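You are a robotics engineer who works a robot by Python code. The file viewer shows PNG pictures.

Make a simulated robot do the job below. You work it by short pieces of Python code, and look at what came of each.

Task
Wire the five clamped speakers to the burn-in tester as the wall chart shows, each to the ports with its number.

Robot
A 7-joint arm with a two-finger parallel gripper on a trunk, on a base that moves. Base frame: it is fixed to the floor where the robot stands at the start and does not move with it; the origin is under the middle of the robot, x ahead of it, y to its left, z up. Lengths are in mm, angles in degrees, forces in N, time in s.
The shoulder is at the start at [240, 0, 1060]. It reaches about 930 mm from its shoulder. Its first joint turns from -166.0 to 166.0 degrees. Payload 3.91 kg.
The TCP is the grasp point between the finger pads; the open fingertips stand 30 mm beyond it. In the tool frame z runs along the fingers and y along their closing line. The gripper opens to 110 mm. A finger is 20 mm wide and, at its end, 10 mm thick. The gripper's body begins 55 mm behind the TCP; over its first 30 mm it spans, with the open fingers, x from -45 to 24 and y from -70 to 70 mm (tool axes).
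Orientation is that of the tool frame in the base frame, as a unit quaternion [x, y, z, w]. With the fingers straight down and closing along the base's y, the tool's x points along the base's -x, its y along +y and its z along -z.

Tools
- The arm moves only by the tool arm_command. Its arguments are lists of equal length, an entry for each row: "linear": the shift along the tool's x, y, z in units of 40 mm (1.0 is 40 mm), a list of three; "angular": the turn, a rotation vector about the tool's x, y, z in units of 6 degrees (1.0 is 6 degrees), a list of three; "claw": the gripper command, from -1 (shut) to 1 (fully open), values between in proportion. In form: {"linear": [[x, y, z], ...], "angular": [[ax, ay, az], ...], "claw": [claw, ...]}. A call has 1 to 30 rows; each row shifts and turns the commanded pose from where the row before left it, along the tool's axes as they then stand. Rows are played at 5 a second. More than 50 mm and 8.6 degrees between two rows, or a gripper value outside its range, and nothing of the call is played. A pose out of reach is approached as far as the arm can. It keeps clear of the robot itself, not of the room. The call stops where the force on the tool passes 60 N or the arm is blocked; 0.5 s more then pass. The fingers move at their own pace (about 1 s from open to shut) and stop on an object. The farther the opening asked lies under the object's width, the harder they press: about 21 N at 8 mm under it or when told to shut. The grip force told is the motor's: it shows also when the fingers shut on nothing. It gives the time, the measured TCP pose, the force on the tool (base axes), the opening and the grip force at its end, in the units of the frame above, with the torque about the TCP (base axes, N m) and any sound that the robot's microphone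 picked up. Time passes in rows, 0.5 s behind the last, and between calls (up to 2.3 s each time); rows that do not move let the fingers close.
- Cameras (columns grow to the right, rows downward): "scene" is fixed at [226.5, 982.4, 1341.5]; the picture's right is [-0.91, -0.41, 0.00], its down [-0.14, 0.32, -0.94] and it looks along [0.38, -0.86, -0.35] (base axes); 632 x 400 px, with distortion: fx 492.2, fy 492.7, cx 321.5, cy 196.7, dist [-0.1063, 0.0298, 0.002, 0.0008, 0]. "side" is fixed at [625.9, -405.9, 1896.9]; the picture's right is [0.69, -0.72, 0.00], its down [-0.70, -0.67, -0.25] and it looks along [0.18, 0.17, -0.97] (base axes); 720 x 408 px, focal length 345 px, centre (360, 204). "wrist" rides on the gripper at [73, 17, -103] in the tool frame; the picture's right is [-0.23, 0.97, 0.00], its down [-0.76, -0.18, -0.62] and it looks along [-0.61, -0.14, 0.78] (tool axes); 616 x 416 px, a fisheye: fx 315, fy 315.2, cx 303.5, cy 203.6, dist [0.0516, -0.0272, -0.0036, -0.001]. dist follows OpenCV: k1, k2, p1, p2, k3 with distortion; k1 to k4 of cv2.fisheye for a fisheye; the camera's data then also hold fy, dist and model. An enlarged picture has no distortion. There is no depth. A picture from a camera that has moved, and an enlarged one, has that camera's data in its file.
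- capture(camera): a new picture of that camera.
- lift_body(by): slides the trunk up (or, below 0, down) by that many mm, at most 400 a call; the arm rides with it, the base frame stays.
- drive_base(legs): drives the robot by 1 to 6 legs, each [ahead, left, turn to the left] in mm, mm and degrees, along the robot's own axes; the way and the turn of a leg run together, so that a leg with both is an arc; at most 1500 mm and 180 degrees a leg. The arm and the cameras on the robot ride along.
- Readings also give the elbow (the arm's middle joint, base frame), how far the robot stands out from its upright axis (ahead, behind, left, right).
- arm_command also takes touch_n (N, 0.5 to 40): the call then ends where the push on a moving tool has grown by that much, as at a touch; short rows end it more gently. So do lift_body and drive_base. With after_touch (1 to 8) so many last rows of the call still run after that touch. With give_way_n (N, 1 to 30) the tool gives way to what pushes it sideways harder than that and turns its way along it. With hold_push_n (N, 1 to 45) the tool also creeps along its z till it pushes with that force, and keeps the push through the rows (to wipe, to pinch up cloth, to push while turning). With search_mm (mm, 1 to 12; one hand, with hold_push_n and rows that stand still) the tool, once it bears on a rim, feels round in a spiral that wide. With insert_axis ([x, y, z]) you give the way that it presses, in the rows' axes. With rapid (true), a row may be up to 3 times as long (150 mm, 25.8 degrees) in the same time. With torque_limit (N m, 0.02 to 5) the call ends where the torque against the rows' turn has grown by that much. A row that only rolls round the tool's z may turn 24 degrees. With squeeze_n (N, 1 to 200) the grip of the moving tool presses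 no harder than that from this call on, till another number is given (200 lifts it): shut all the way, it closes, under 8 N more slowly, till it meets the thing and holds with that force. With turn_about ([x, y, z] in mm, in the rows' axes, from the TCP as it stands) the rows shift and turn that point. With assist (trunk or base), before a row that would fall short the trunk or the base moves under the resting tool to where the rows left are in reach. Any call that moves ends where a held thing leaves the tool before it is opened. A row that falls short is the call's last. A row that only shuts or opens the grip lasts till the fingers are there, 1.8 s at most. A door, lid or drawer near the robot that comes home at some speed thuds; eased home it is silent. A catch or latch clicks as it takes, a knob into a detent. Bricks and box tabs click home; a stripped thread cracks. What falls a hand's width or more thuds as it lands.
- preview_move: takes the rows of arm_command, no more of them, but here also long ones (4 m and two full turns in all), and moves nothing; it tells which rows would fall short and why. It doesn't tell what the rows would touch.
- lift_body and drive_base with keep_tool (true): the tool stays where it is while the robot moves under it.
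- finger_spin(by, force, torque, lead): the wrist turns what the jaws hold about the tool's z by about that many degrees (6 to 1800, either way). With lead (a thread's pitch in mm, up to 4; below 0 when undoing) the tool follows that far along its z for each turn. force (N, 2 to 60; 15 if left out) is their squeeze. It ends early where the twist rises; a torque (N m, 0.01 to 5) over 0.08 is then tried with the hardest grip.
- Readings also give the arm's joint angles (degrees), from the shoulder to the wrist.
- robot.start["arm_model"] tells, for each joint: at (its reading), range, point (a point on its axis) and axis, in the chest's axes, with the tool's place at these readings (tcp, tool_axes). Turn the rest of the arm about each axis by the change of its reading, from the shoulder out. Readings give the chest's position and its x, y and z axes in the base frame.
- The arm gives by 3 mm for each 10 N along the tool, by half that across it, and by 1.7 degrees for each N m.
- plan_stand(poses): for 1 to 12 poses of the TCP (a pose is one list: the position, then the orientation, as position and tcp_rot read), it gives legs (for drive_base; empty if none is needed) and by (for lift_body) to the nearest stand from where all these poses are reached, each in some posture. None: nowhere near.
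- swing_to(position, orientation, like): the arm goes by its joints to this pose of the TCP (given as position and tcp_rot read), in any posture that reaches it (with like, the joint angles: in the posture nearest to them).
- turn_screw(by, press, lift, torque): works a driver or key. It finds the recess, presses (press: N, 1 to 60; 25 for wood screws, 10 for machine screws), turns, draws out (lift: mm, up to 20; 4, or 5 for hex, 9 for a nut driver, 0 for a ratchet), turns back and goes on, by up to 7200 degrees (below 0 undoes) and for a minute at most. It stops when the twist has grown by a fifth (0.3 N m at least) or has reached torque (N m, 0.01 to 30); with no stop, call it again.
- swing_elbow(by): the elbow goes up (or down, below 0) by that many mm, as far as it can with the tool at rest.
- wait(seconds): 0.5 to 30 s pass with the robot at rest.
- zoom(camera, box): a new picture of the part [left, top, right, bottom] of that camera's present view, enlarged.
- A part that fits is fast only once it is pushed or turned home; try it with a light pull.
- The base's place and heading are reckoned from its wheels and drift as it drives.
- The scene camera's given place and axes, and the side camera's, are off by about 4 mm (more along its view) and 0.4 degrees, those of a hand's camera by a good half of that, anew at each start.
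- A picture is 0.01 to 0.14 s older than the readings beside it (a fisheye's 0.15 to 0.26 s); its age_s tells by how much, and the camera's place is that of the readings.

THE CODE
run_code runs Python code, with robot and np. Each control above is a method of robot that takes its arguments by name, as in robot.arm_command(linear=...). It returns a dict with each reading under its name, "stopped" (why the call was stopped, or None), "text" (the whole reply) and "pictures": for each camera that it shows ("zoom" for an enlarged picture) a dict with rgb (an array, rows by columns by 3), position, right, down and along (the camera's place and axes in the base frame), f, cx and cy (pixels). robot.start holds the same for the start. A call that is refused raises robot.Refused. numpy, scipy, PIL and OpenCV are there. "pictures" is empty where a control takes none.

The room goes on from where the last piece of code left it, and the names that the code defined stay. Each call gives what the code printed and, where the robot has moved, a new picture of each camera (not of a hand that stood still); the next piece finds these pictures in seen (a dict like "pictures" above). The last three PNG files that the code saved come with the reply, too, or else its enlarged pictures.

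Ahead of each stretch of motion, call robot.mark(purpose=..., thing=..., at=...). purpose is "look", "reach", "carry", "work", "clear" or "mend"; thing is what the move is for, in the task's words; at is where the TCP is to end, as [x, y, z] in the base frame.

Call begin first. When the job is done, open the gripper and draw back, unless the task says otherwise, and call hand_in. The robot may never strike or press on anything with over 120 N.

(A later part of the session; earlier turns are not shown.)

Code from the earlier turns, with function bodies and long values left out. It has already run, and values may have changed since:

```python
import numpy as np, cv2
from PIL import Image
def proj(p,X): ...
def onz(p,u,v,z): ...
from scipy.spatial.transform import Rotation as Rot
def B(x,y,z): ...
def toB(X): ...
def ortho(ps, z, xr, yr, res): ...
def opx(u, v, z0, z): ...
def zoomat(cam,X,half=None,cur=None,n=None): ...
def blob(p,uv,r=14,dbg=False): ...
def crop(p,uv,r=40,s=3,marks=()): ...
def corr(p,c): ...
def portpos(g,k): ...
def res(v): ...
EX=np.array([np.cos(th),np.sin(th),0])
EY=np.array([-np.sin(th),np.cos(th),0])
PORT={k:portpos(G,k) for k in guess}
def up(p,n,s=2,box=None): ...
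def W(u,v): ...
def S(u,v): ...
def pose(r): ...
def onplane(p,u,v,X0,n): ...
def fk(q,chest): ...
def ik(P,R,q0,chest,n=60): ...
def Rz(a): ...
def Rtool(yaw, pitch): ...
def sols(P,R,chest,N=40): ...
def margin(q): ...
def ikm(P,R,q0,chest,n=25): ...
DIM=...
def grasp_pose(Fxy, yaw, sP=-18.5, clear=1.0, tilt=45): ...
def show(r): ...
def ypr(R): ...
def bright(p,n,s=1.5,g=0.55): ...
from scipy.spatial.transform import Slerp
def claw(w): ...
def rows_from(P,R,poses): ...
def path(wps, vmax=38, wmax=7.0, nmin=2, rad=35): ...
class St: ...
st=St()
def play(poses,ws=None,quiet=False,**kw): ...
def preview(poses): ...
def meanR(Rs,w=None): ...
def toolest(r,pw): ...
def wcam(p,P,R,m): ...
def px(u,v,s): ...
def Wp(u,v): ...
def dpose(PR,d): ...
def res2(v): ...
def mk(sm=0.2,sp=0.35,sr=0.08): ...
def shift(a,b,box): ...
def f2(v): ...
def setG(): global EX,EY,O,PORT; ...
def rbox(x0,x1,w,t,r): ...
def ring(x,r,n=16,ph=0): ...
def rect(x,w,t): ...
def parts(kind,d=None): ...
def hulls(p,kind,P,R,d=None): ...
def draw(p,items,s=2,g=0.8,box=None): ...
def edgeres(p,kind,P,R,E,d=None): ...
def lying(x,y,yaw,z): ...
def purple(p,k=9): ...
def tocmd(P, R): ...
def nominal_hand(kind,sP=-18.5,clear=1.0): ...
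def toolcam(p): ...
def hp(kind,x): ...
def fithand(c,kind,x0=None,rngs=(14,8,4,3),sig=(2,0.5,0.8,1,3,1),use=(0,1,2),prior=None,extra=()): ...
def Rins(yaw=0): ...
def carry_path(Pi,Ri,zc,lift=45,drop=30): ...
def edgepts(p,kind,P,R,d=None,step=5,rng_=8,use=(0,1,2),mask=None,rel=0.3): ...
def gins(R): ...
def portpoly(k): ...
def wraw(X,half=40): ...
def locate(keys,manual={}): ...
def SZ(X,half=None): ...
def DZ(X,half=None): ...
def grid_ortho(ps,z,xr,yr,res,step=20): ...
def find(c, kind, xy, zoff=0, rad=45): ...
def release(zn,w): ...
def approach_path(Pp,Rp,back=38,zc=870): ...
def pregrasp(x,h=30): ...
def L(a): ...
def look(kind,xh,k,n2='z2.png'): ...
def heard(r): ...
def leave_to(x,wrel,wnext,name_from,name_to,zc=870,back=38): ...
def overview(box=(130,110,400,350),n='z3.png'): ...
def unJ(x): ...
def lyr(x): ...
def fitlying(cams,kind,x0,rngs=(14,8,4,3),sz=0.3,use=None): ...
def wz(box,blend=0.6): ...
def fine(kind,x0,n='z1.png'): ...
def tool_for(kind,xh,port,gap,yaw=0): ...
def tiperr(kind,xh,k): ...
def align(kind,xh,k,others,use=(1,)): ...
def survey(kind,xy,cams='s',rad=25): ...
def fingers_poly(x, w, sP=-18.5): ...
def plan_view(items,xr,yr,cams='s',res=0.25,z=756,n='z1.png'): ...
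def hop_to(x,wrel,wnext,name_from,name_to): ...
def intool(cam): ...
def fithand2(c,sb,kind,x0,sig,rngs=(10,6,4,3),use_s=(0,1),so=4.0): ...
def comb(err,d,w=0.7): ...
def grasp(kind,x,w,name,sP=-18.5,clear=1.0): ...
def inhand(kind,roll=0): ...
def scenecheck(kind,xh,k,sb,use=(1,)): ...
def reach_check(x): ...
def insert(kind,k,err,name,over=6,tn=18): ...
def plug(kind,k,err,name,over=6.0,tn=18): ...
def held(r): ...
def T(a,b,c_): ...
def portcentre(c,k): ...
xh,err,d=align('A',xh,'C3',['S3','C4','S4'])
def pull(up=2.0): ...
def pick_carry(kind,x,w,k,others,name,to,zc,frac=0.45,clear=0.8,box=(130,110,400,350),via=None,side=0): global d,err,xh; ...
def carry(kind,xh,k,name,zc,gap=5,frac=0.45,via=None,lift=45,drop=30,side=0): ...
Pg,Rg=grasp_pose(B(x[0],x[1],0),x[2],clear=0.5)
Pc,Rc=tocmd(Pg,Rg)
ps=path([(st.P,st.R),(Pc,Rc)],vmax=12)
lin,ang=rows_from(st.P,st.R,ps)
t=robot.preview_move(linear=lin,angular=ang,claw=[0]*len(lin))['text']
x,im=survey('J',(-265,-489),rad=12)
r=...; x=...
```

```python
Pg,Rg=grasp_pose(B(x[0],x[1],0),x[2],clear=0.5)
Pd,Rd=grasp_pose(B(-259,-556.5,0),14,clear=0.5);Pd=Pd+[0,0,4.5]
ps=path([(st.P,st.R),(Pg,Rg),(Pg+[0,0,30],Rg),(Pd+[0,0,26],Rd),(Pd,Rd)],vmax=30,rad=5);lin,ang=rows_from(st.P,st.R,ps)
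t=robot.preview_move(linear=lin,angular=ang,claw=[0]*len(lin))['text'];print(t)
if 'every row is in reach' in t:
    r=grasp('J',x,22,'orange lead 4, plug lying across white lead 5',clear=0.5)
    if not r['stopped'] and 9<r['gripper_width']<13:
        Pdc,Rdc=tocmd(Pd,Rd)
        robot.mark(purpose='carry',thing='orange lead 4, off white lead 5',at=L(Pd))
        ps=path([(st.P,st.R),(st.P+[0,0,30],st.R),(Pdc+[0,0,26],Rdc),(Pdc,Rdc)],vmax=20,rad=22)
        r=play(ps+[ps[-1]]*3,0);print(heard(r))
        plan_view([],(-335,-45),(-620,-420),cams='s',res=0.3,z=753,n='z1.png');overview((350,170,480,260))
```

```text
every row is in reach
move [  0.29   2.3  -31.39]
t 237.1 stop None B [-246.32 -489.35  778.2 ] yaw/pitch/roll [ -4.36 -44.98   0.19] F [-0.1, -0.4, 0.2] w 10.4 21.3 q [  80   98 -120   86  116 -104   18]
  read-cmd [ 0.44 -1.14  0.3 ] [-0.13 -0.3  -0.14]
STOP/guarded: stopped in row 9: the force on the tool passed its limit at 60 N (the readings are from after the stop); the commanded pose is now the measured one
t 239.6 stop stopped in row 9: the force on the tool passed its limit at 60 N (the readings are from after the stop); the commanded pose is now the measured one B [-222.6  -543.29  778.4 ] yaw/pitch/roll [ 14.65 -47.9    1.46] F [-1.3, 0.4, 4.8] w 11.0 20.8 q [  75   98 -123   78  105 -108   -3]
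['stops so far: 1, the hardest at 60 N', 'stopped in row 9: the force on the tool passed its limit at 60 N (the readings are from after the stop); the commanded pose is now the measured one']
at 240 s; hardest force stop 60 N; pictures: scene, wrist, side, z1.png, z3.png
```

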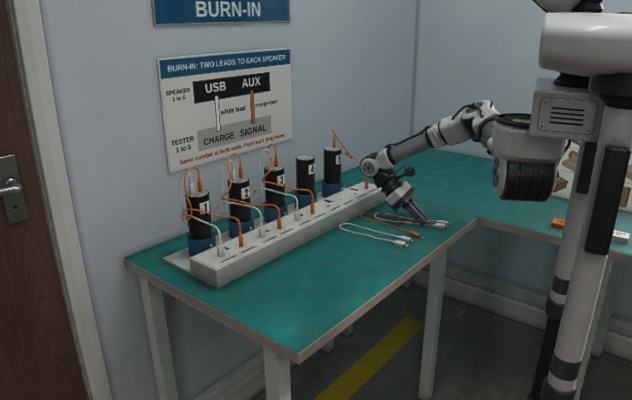

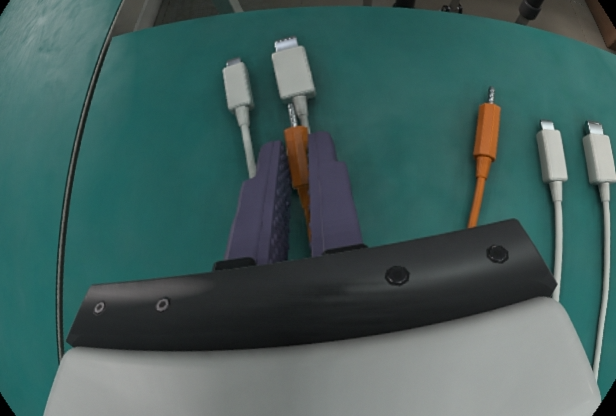

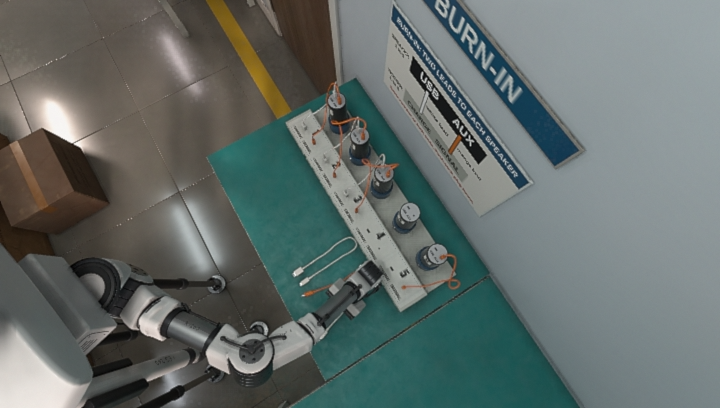

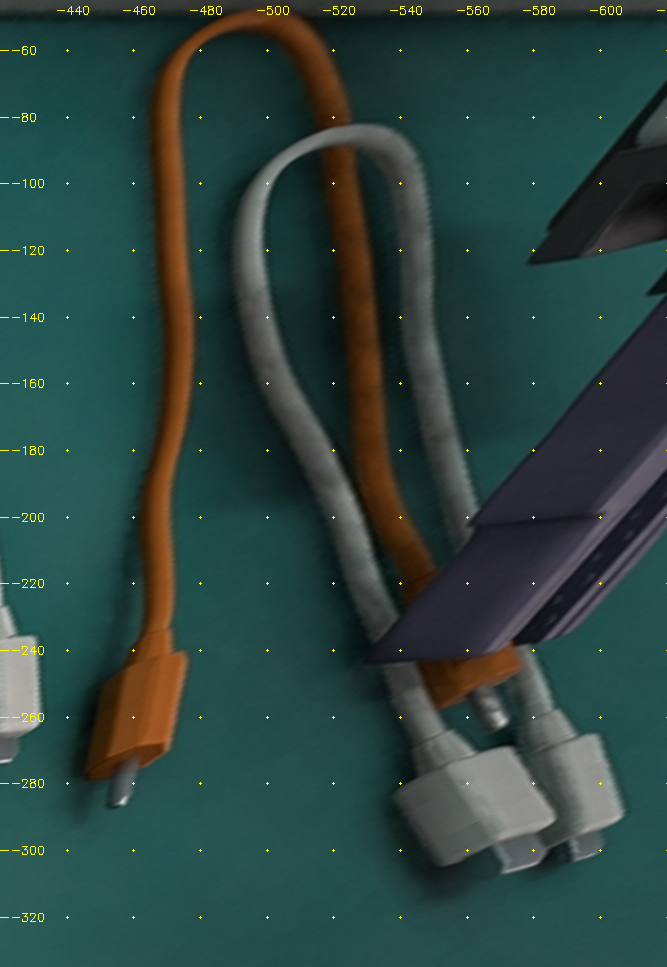

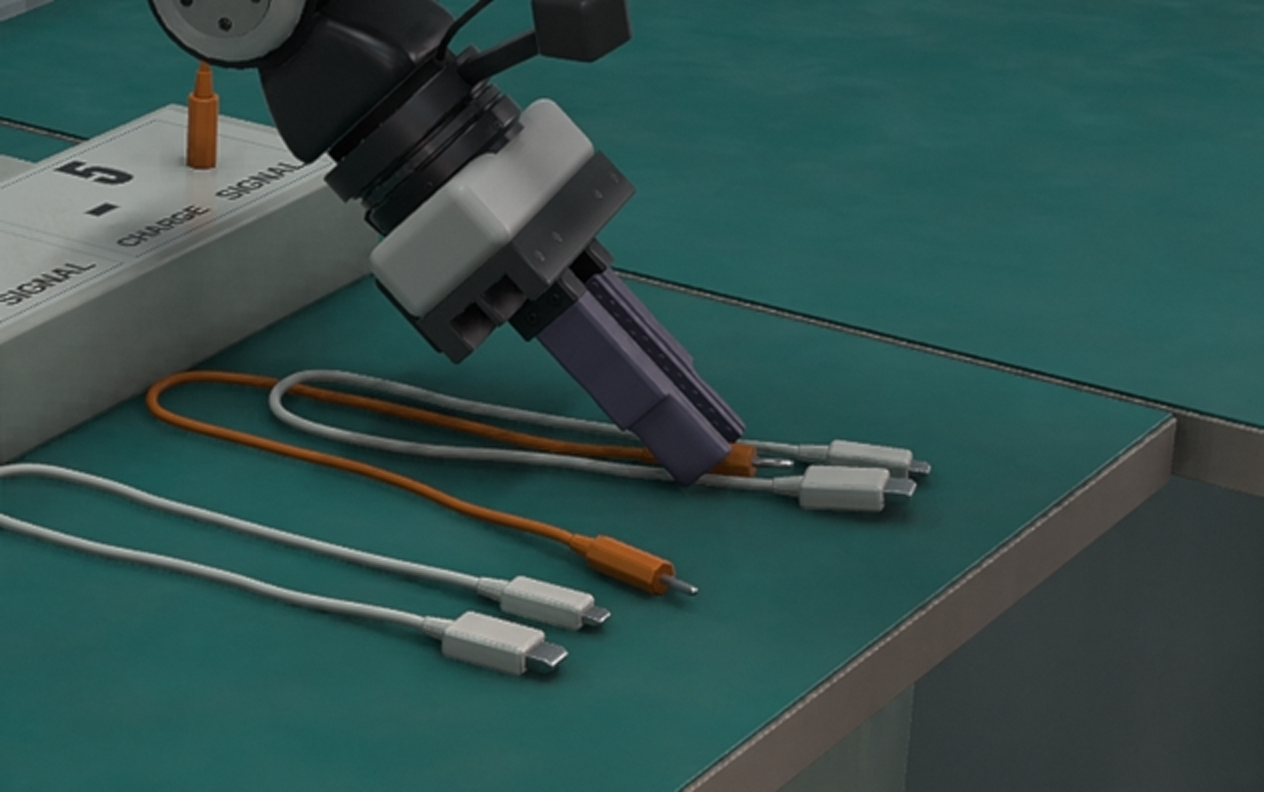

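```python
print(r['text'])
print('Pd',toB(Pd),'Pdc',toB(Pdc))
for p,R in ps: print(np.round(toB(p),1))
print('st.P',toB(st.P),'st.Pa',toB(st.Pa))
a=SZ(B(-255,-545,760),(36,23));c=wz([200,20,400,220])
Image.fromarray(np.hstack([cv2.resize(a['rgb'],(960,616)),cv2.resize(c['rgb'],(616,616))])).save('z1.png')
```

```text
t: 239.6
position: [526.1, -387.8, 778.4]
tcp_rot: [0.006, 0.914, 0.012, -0.406]
contact_force: [-1.3, 0.4, 4.8]
ft_torque: [0.06, 0.11, 0.02]
gripper_width: 11.0
gripper_force: 20.8
joint angles: [74.7, 97.7, -123.0, 77.8, 105.2, -108.0, -2.6]
elbow: [362.6, -339.9, 1086.7]
joints allow a turn about the tool's z of: [180.0, -170.0]
trunk travel left (down, up): [-574.0, 109.0]
robot x, y, heading: [2.1, 2.7, -0.0]
stands out: [730.0, 340.0, 340.0, 445.0]
chest position: [140.2, -0.1, 1057.4]
chest axes: [[1.0, -0.0001, 0.0005], [0.0001, 1.0, -0.0005], [-0.0005, 0.0005, 1.0]]
stops so far: 1, the hardest at 60 N
stopped in row 9: the force on the tool passed its limit at 60 N (the readings are from after the stop); the commanded pose is now the measured one
Pd [-227.33 -548.6   783.28] Pdc [-227.62 -545.05  751.01]
[-246.8 -488.2  784.2]
[-246.7 -488.5  796.8]
[-241.6 -503.5  799.5]
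[-236.2 -519.5  790.9]
[-231.  -535.   781.6]
[-227.8 -544.7  768.2]
[-227.6 -545.1  756.7]
[-227.6 -545.1  751. ]
st.P [-222.6  -543.29  778.4 ] st.Pa [-246.47 -491.77  810.17]
at 240 s; pictures: z1.png
```

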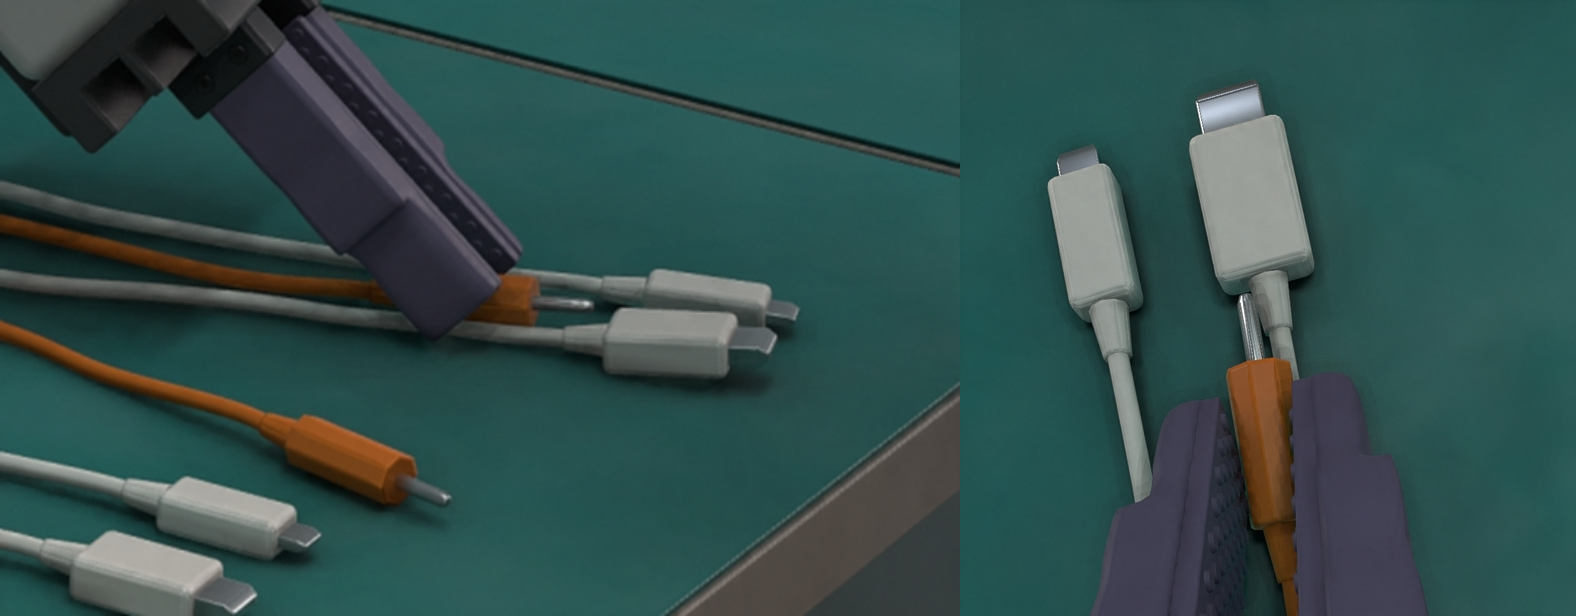

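```python
robot.mark(purpose='mend',thing='orange lead 4, off white lead 5',at=L(Pd))
sl=Slerp([0,1],Rot.from_matrix([st.R,Rd]))
P0=st.P.copy()
ps=[(P0+[0,0,4],sl(0.2).as_matrix()),(P0+(Pd-P0)*0.4*np.array([1,1,0])+[0,0,8],sl(0.6).as_matrix()),(Pd+[0,0,2.5],Rd),(Pd+[0,0,0.8],Rd)]
r=play(ps+[ps[-1]]*3,0);print(heard(r))
a=SZ(B(-255,-550,760),(36,23));c=wz([200,20,400,220])
Image.fromarray(np.hstack([cv2.resize(a['rgb'],(960,616)),cv2.resize(c['rgb'],(616,616))])).save('z2.png')
plan_view([],(-335,-45),(-620,-420),cams='s',res=0.3,z=753,n='z1.png')
```

```text
t 241.4 stop None B [-229.76 -546.73  783.8 ] yaw/pitch/roll [ 13.74 -44.92  -0.05] F [-0.2, -0.1, -0.1] w 11.0 20.6 q [  78   99 -122   82  104 -106   -2]
  read-cmd [-2.44  1.87 -0.28] [-0.03 -0.08 -0.23]
['stops so far: 1, the hardest at 60 N']
at 241 s; pictures: scene, wrist, side, z2.png, z1.png
```

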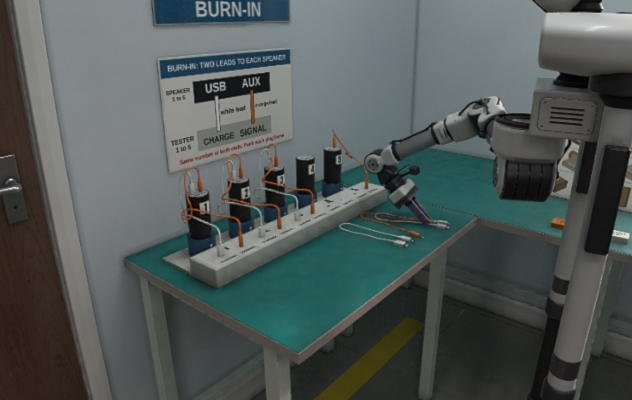

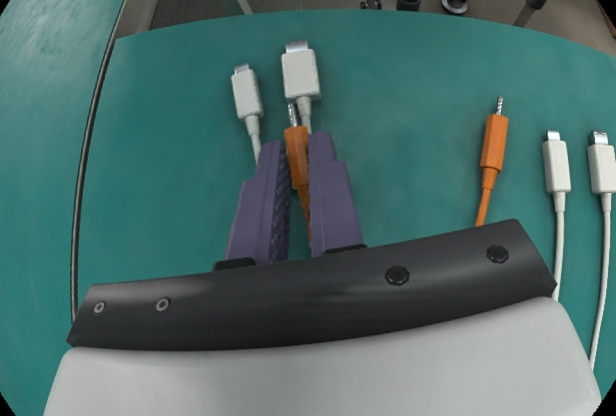

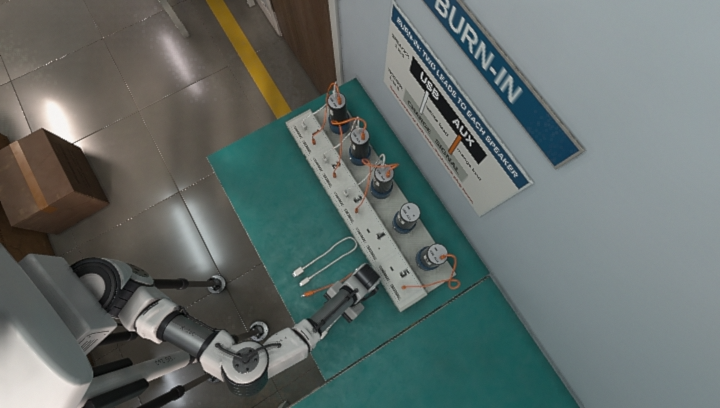

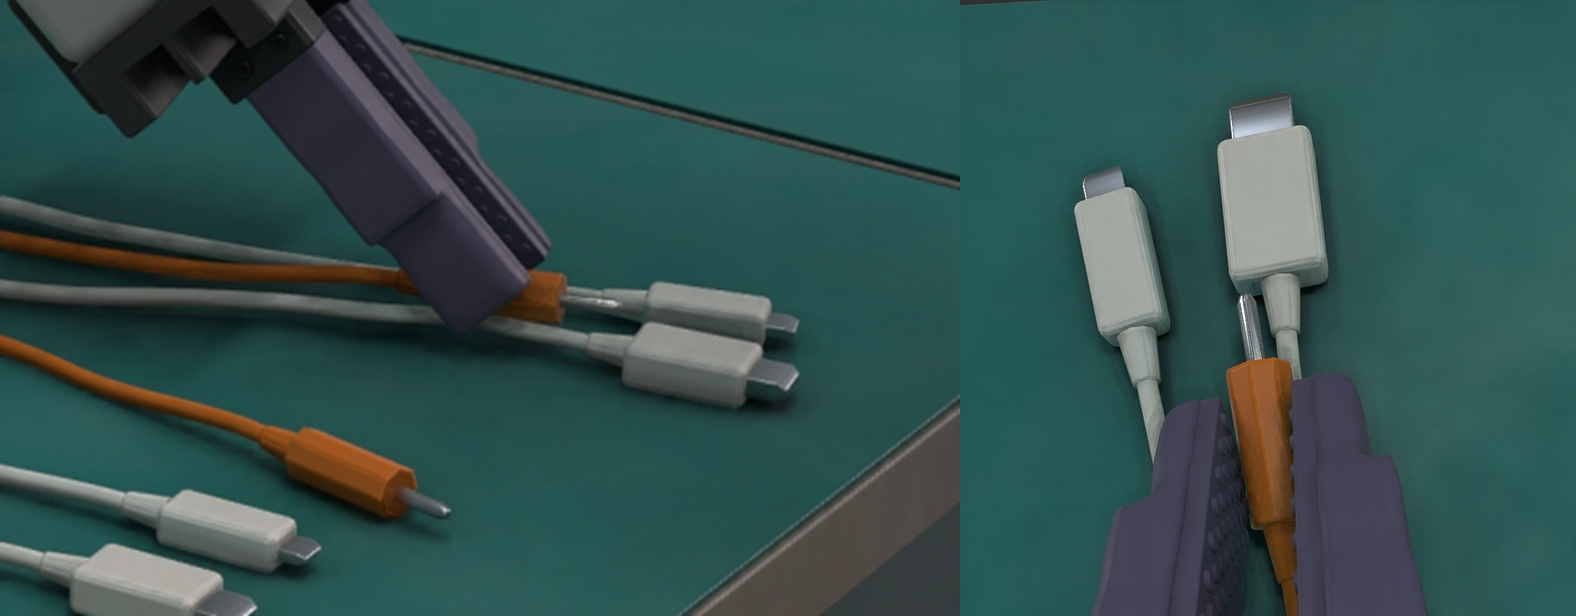

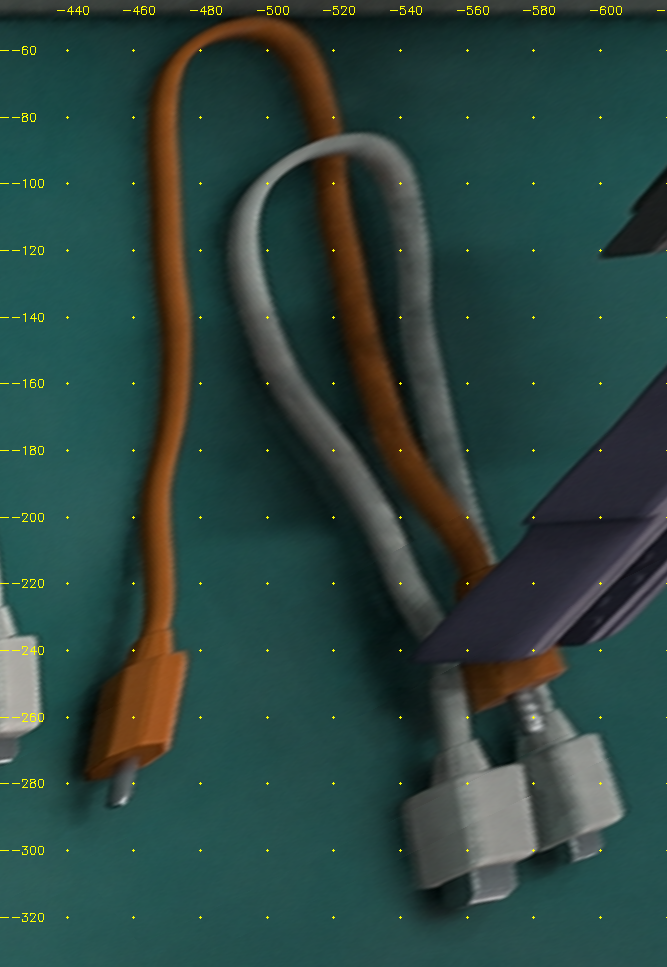

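```python
print(DIM)
c=wz([200,20,360,180]);s=SZ(B(-280,-565,755),(36,23))
xa=find(c,'A',np.array([-292.,-555.]),rad=15) if False else np.array([-308,-557,8,754.5,0.])
xa,e,n=fitlying([c,s],'A',xa,rngs=(25,14,8,5,3,2),sz=0.05);print('A',xa,e,n)
xc=np.array([-297,-588,18,753.8,0.]);xc,e,n=fitlying([c,s],'C',xc,rngs=(25,14,8,5,3,2),sz=0.05);print('C',xc,e,n)
a=draw(c,[('A',*lyr(xa)),('C',*lyr(xc))],1);b=draw(s,[('A',*lyr(xa)),('C',*lyr(xc))],1)
Image.fromarray(np.hstack([cv2.resize(b,(960,616)),cv2.resize(a,(616,616))])).save('z2.png')
print('Pa',toB(st.Pa),'P',toB(st.P))
```

```text
{'A': {'w': 18, 't': 10, 'L': 28, 'm': 9, 'mw': 12, 'mt': 5, 'cl': 2, 'cw': 0.55, 'ct': 1.6, 'r': 2, 'sr': 10}, 'C': {'w': 13, 't': 9, 'L': 28, 'm': 6.5, 'mw': 8.2, 'mt': 3, 'cl': 1.5, 'cw': 0.45, 'ct': 1.0, 'r': 1.8, 'sr': 10}, 'J': {'w': 11.08, 't': 11.08, 'L': 28, 'm': 13.7, 'mw': 3.4, 'mt': 3.5, 'cl': 1.6, 'cw': 0.7, 'ct': 0, 'r': 0, 'sr': 10}}
A [-307.88 -559.14   10.06  754.98    0.21] 0.24855992786343933 310
C [-297.02 -589.91   16.86  754.48   -0.88] 0.34708346309805527 241
Pa [-228.31 -547.72  783.76] P [-227.33 -548.6   784.08]
at 241 s; pictures: z2.png
```

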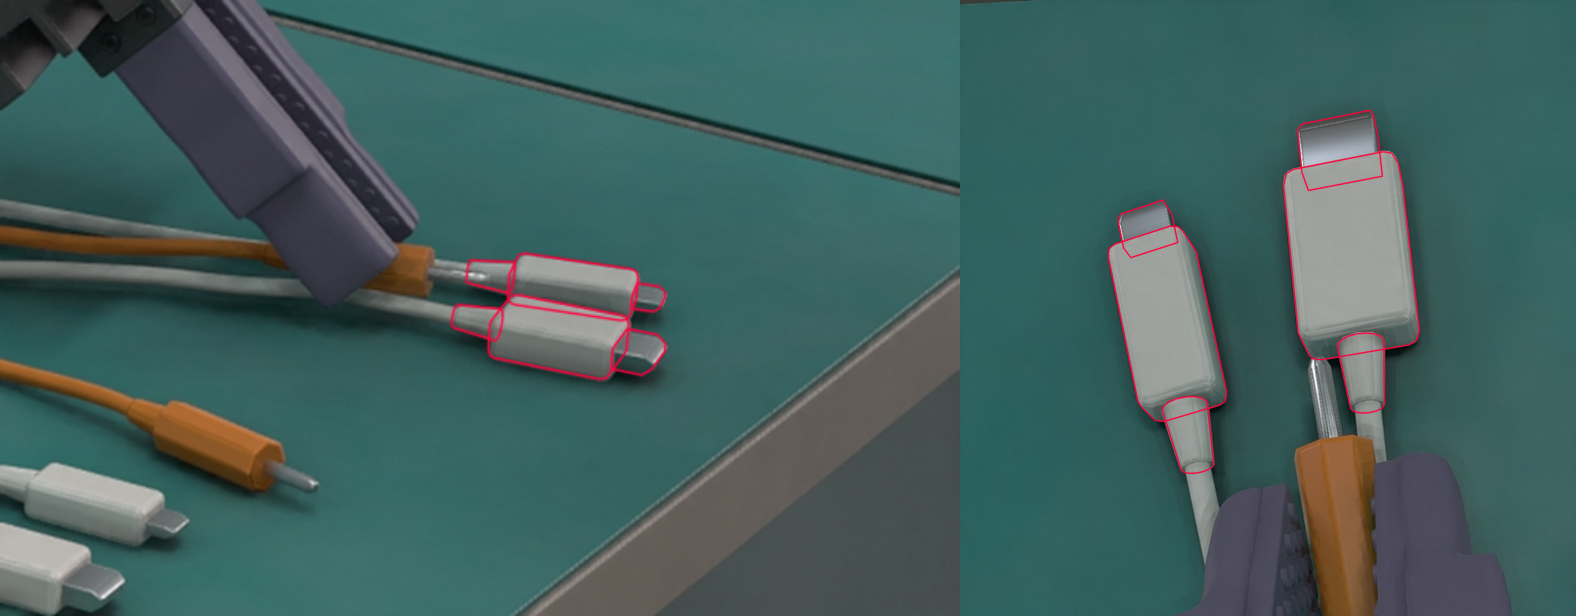

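```python
P1=st.P-8*EY+3*EX
robot.mark(purpose='mend',thing='orange lead 4, off white lead 5',at=L(P1))
r=play([(st.P-2.5*EY+1*EX+[0,0,2],st.R),(st.P-6.5*EY+2.5*EX+[0,0,2],st.R),(P1+[0,0,-0.3],st.R),(P1+[0,0,-0.3],st.R)],0,quiet=True)
if not r['stopped']:
    r=hop_to(xa,16,23.5,'orange lead 4','white lead 5, USB-A plug')
    x=fine('A',xa)
    plan_view(fingers_poly(x,23.5),(-335,-45),(-620,-420),cams='s',res=0.3,z=753,n='z2.png');overview((350,170,480,260))
```

```text
released 15.8
t 245.2 stop None B [-279.11 -551.76  808.6 ] yaw/pitch/roll [  9.65 -44.7   -0.36] F [0.9, 0.4, -0.1] w 23.9 0.0 q [  85  104 -121   92  108 -104    3]
  read-cmd [-3.37  1.68 -0.68] [-0.28 -0.28 -0.16]
fine [-306.93 -558.13   10.39  754.97  -13.69] 1.05 46 moved [0.94 1.01 0.33]
at 245 s; pictures: scene, wrist, side, z1.png, z2.png, z3.png
```

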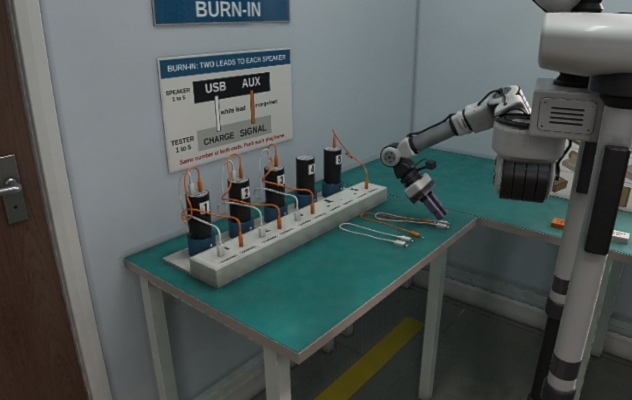

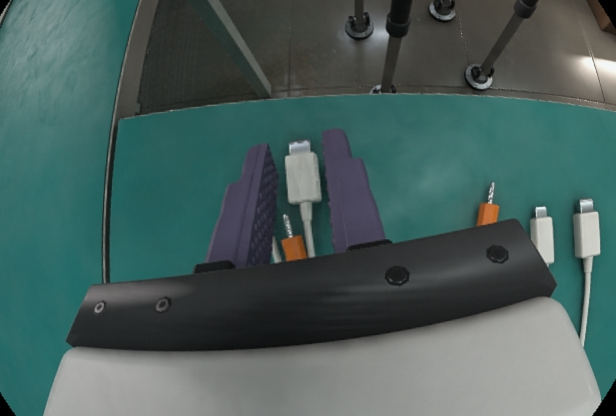

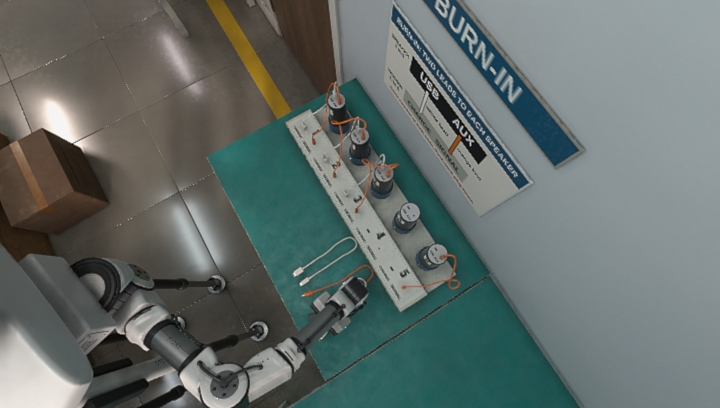

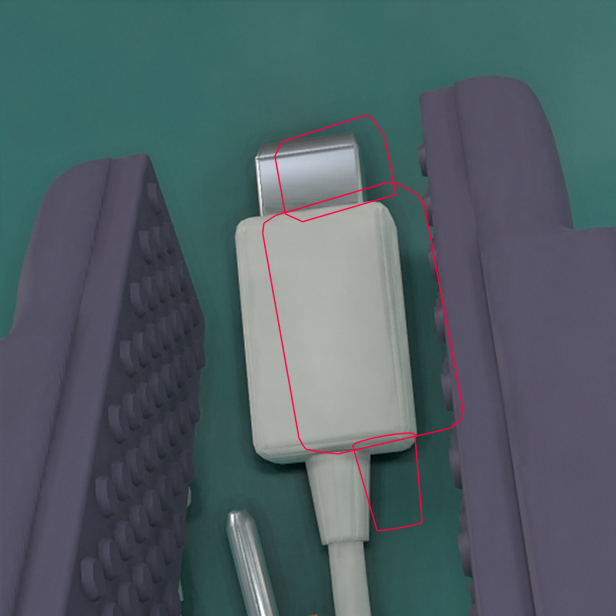

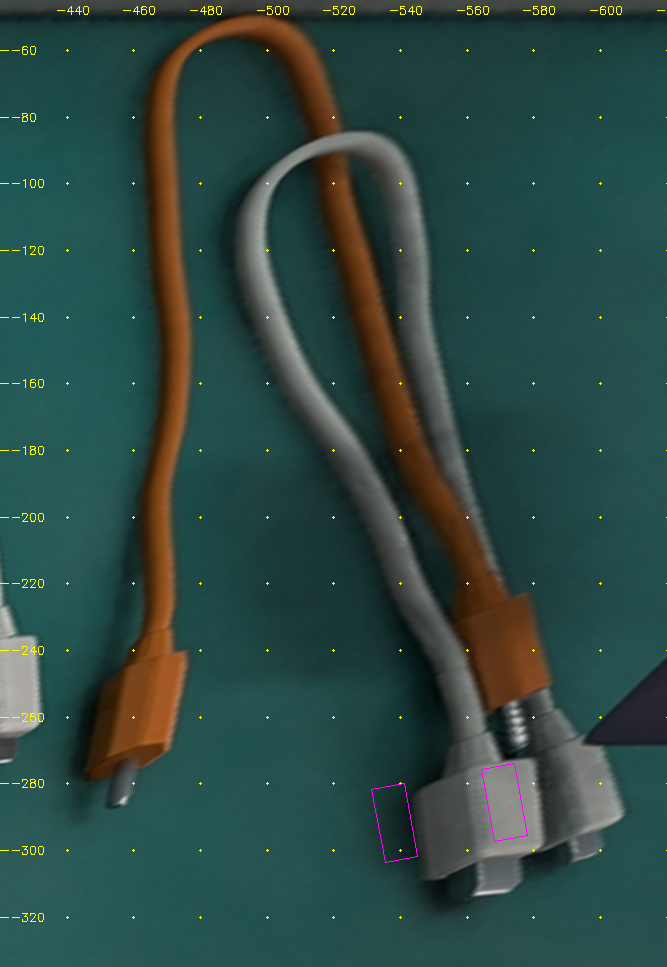

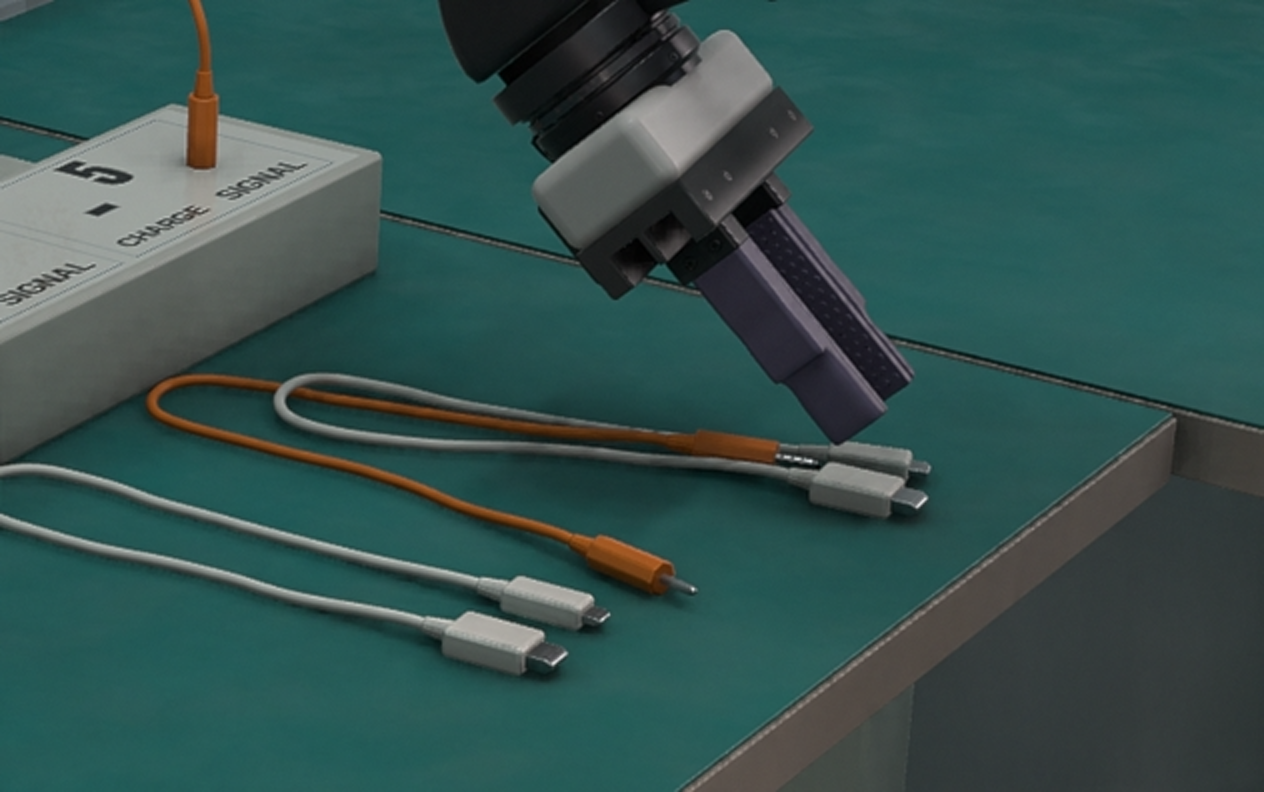

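```python
st.P=st.P+(-3.1*EX+2.6*EY+np.array([0,0,-1.3]))
c=wz([240,115,360,235]);s=SZ(B(-280,-565,755),(36,23))
x0=np.array([-305.5,-562,7,755,0.]);x,e,n=fitlying([c],'A',x0,rngs=(25,14,8,5,3,2));print('A',x,e,n)
x2,e,n=fitlying([c,s],'A',x,rngs=(8,5,3,2),sz=0.05);print('A both',x2,e,n)
xc2,e,n=fitlying([s],'C',xc,rngs=(8,5,3,2),sz=0.05);print('C',xc2,e,n)
xj=np.array([-258,-563,14,755.6,0.]);xj,e,n=fitlying([s],'J',xj,rngs=(14,8,5,3,2),sz=0.05);print('J',xj,e,n)
a=draw(c,[('A',*lyr(x)),('J',*lyr(xj))],1);b=draw(s,[('A',*lyr(x)),('C',*lyr(xc2)),('J',*lyr(xj))],1)
Image.fromarray(np.hstack([cv2.resize(b,(960,616)),cv2.resize(a,(616,616))])).save('z2.png')
print('Pa',toB(st.Pa),'P',toB(st.P))
```

```text
A [-306.72 -559.94    5.5   755.22    0.61] 0.21922557485169492 319
A both [-306.75 -559.98    5.5   755.03    0.45] 0.26238113366982296 400
C [-296.3  -592.08   22.49  754.5   -13.87] 0.5988011568342926 50
J [-259.37 -564.26   13.52  755.74   -0.46] 0.38329062185708324 66
Pa [-278.27 -551.53  808.31] P [-278.84 -550.84  807.98]
at 245 s; pictures: z2.png
```

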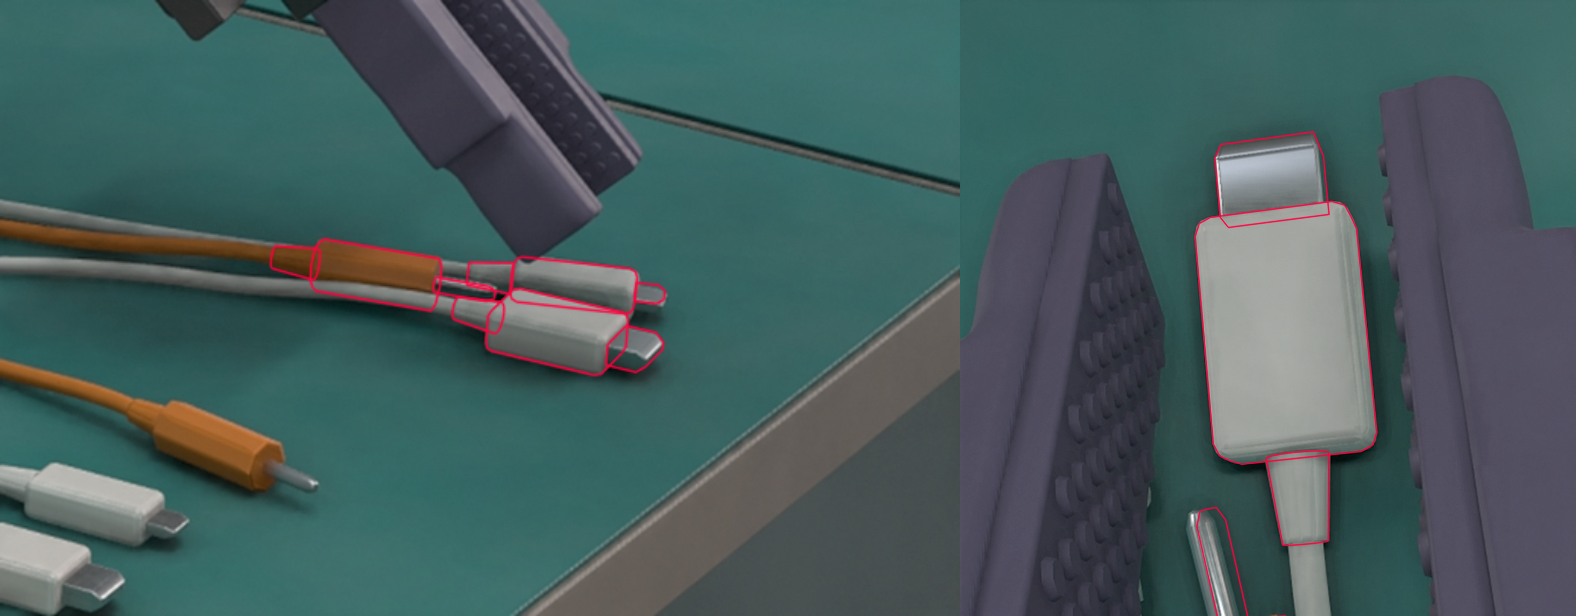

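```python
xg=x.copy();xg[1]+=1.4;xg[2]+=1.0
pick_carry('A',xg,23.5,'C5',['S4','C4'],'white lead 5, USB-A plug','CHARGE 5',zc=892,clear=0.8,box=(290,120,490,270),side=-20)
```

```text
move [  3.98  -3.31 -29.23]
t 247.9 stop None B [-274.43 -555.39  779.3 ] yaw/pitch/roll [  6.34 -44.89  -0.25] F [0.7, 0.6, 0.0] w 16.7 21.2 q [  84  100 -122   87  107 -104    4]
  read-cmd [ 0.42 -1.24  0.54] [-0.49 -0.37 -0.15]
inhand [-0.23  0.14  0.3   3.34  0.18  0.21] 0.69 272 | two cams [-0.24  0.12  0.34  2.84  0.44  0.22  0.8  -1.26] 0.65 [266, 73] | plug [-306.39 -558.96  754.79] tool [  6.33 -44.88  -0.27]
t 252.8 stop None B [ -21.53 -528.92  847.7 ] yaw/pitch/roll [ 1.42 44.88 -0.21] F [0.2, 0.1, 0.1] w 16.7 21.0 q [  97   92 -101   98   73  -36   24]
  read-cmd [ 2.27 -1.28  1.28] [-0.25 -0.01 -0.4 ]
['stops so far: 1, the hardest at 60 N']
C5 area 0.95 dpx [1.38 6.84]
S4 area 1.06 dpx [-4.84  8.09]
C4 area 0.94 dpx [-6.51  5.76]
pose corr [-0.81  0.07 -0.1 ] [-0.    0.02  0.03] res [-0.2  0.1  0.2 -0.1  0.   0. ]
inhand now [-0.28  0.01  0.47  1.6   0.15  0.11] 0.44 213
tip err [ 0.52 -2.33  6.06] lean ex,ey / yaw [ 0.03 -0.3  -0.33]
scene: port px [-3.58  1.41] area 0.93 depth shift along wrist ray [-0.85] 13
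at 253 s; pictures: scene, wrist, side, z2.png, z1.png, z3.png
```

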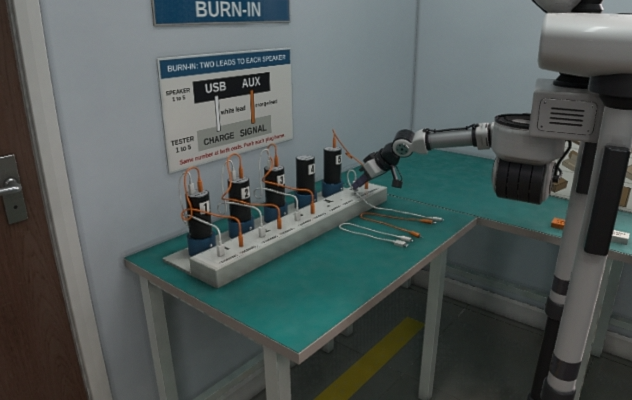

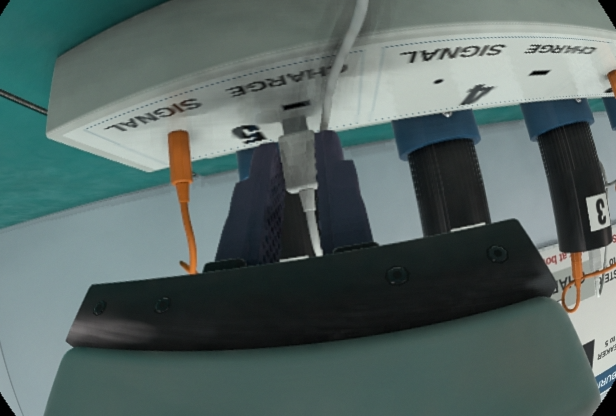

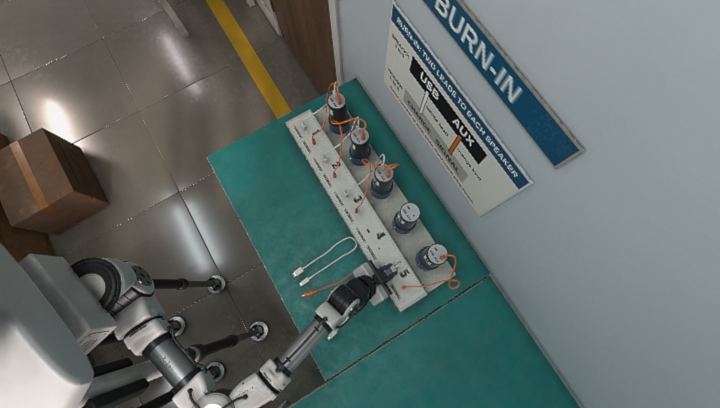

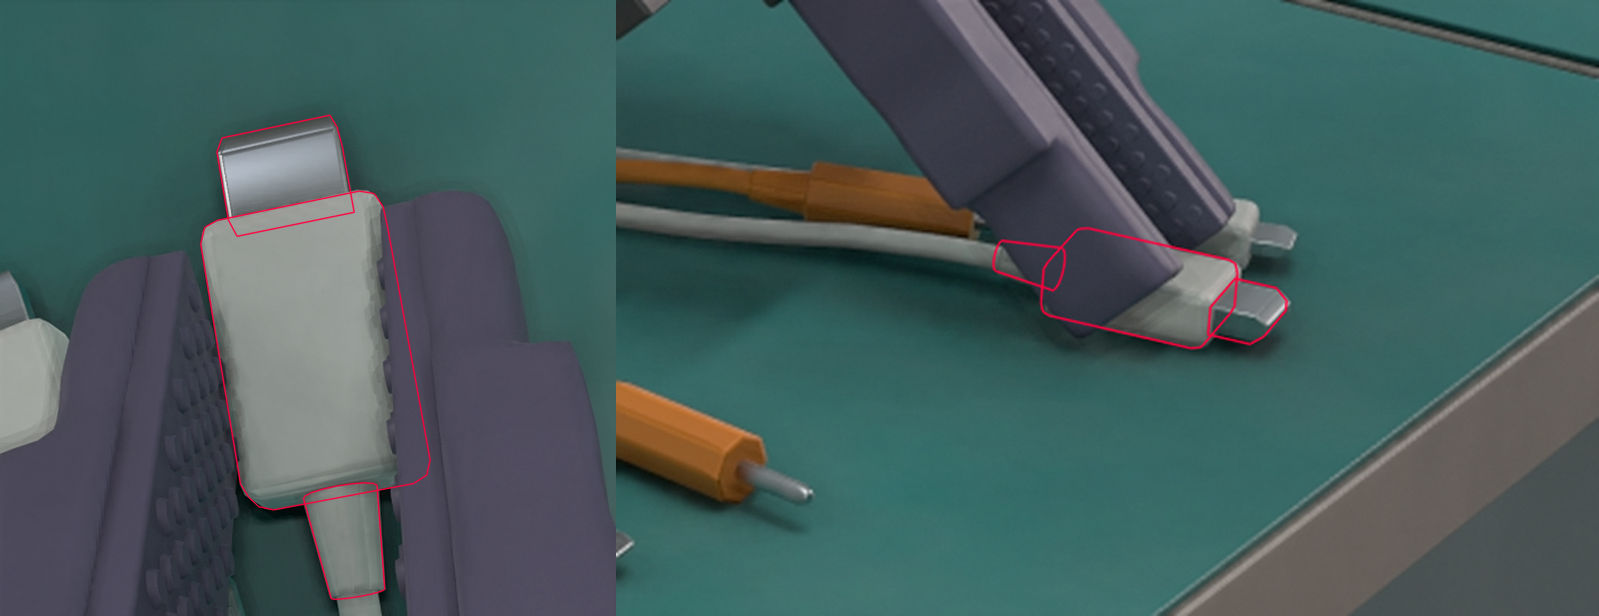

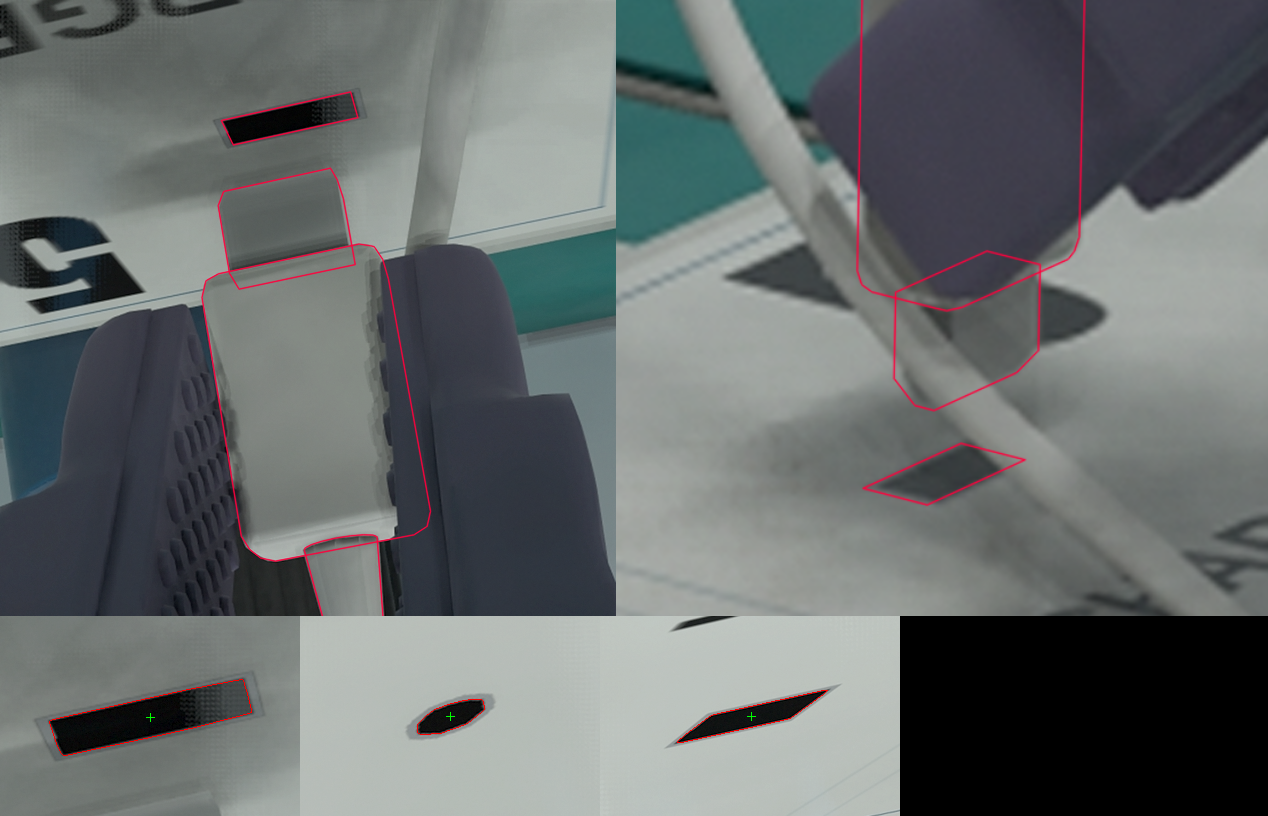

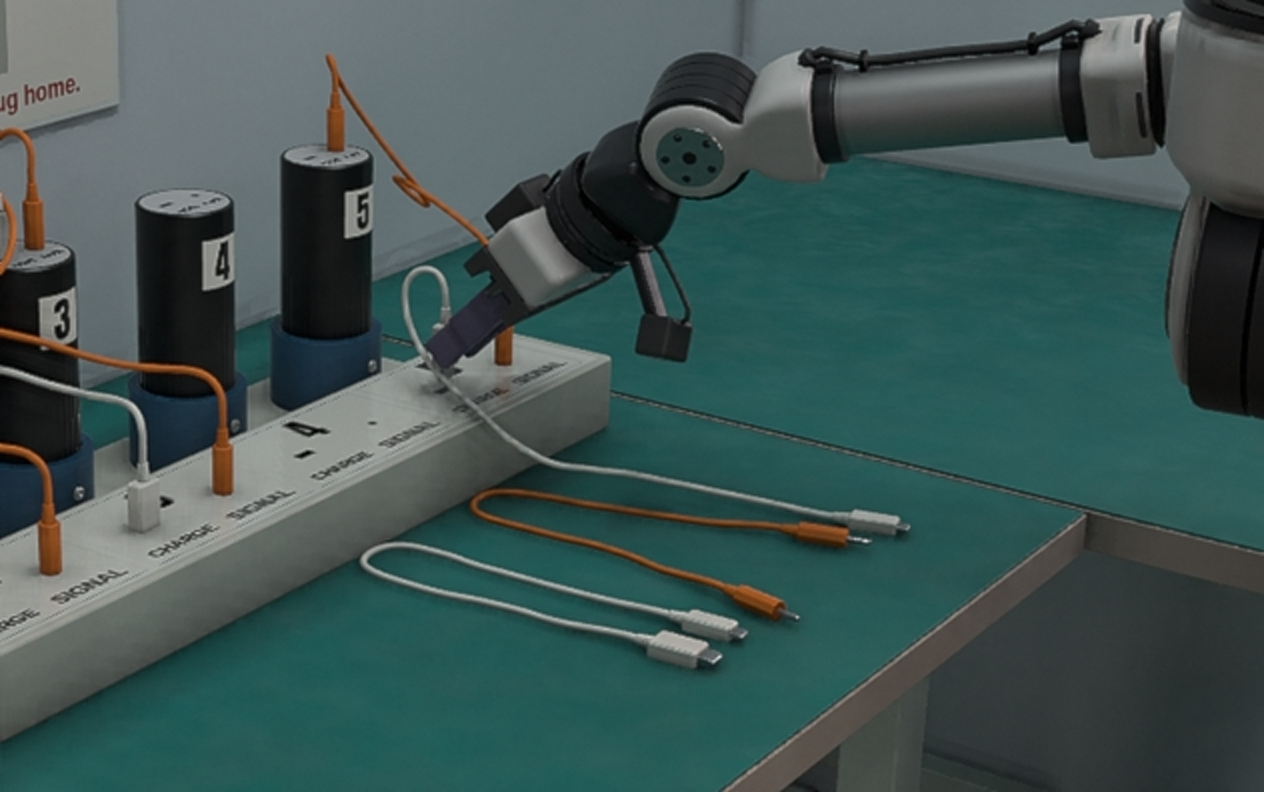

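```python
c=wz([240,85,360,205]);sb=SZ(PORT['C5']+[0,0,12],(26,17))
def rayd(c,u,v): 
    d=np.array(c['right'])*(u-c['cx'])/c['f']+np.array(c['down'])*(v-c['cy'])/c['f']+np.array(c['along']);return d/np.linalg.norm(d)
print(c['rgb'].shape,sb['rgb'].shape, c.keys())
Image.fromarray(np.hstack([c['rgb'],cv2.resize(sb['rgb'],(int(sb['rgb'].shape[1]*616/sb['rgb'].shape[0]),616))])).save('z1.png')
print(proj(c,PORT['C5']),proj(sb,PORT['C5']))
for z in (2,6,10,14,18):
    for u,v in ((462,0),(446,120),(428,240)):
        dd=rayd(c,u,v);p=np.array(c['position'])+dd*(800+z-c['position'][2])/dd[2];print(z,(u,v),np.round(toB(p)-toB(PORT['C5']),1),np.round(proj(sb,p)[0]*616/sb['rgb'].shape[0]+[616,0]))
```

```text
(616, 616, 3) (396, 632, 3) dict_keys(['position', 'right', 'down', 'along', 'f', 'cx', 'cy', 'age_s', 'rgb'])
[[282.76 122.23]] [[350.04 240.26]]
2 (462, 0) [-20.1  18.8   2.1] [1193.  415.]
2 (446, 120) [ 3.1 16.   2.1] [1095.  383.]
2 (428, 240) [36.  11.7  2.1] [959. 338.]
6 (462, 0) [-27.8  18.4   6.1] [1230.  403.]
6 (446, 120) [-6.1 15.8  6.1] [1138.  373.]
6 (428, 240) [24.9 11.8  6.1] [1009.  330.]
10 (462, 0) [-35.5  18.1  10.1] [1268.  390.]
10 (446, 120) [-15.2  15.7  10.1] [1181.  362.]
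10 (428, 240) [13.7 12.  10.1] [1060.  322.]
14 (462, 0) [-43.2  17.8  14.1] [1306.  377.]
14 (446, 120) [-24.3  15.5  14.1] [1225.  351.]
14 (428, 240) [ 2.6 12.1 14.1] [1111.  314.]
18 (462, 0) [-50.9  17.5  18.1] [1345.  365.]
18 (446, 120) [-33.4  15.4  18.1] [1269.  340.]
18 (428, 240) [-8.5 12.2 18.1] [1162.  306.]
at 253 s; pictures: z1.png
```

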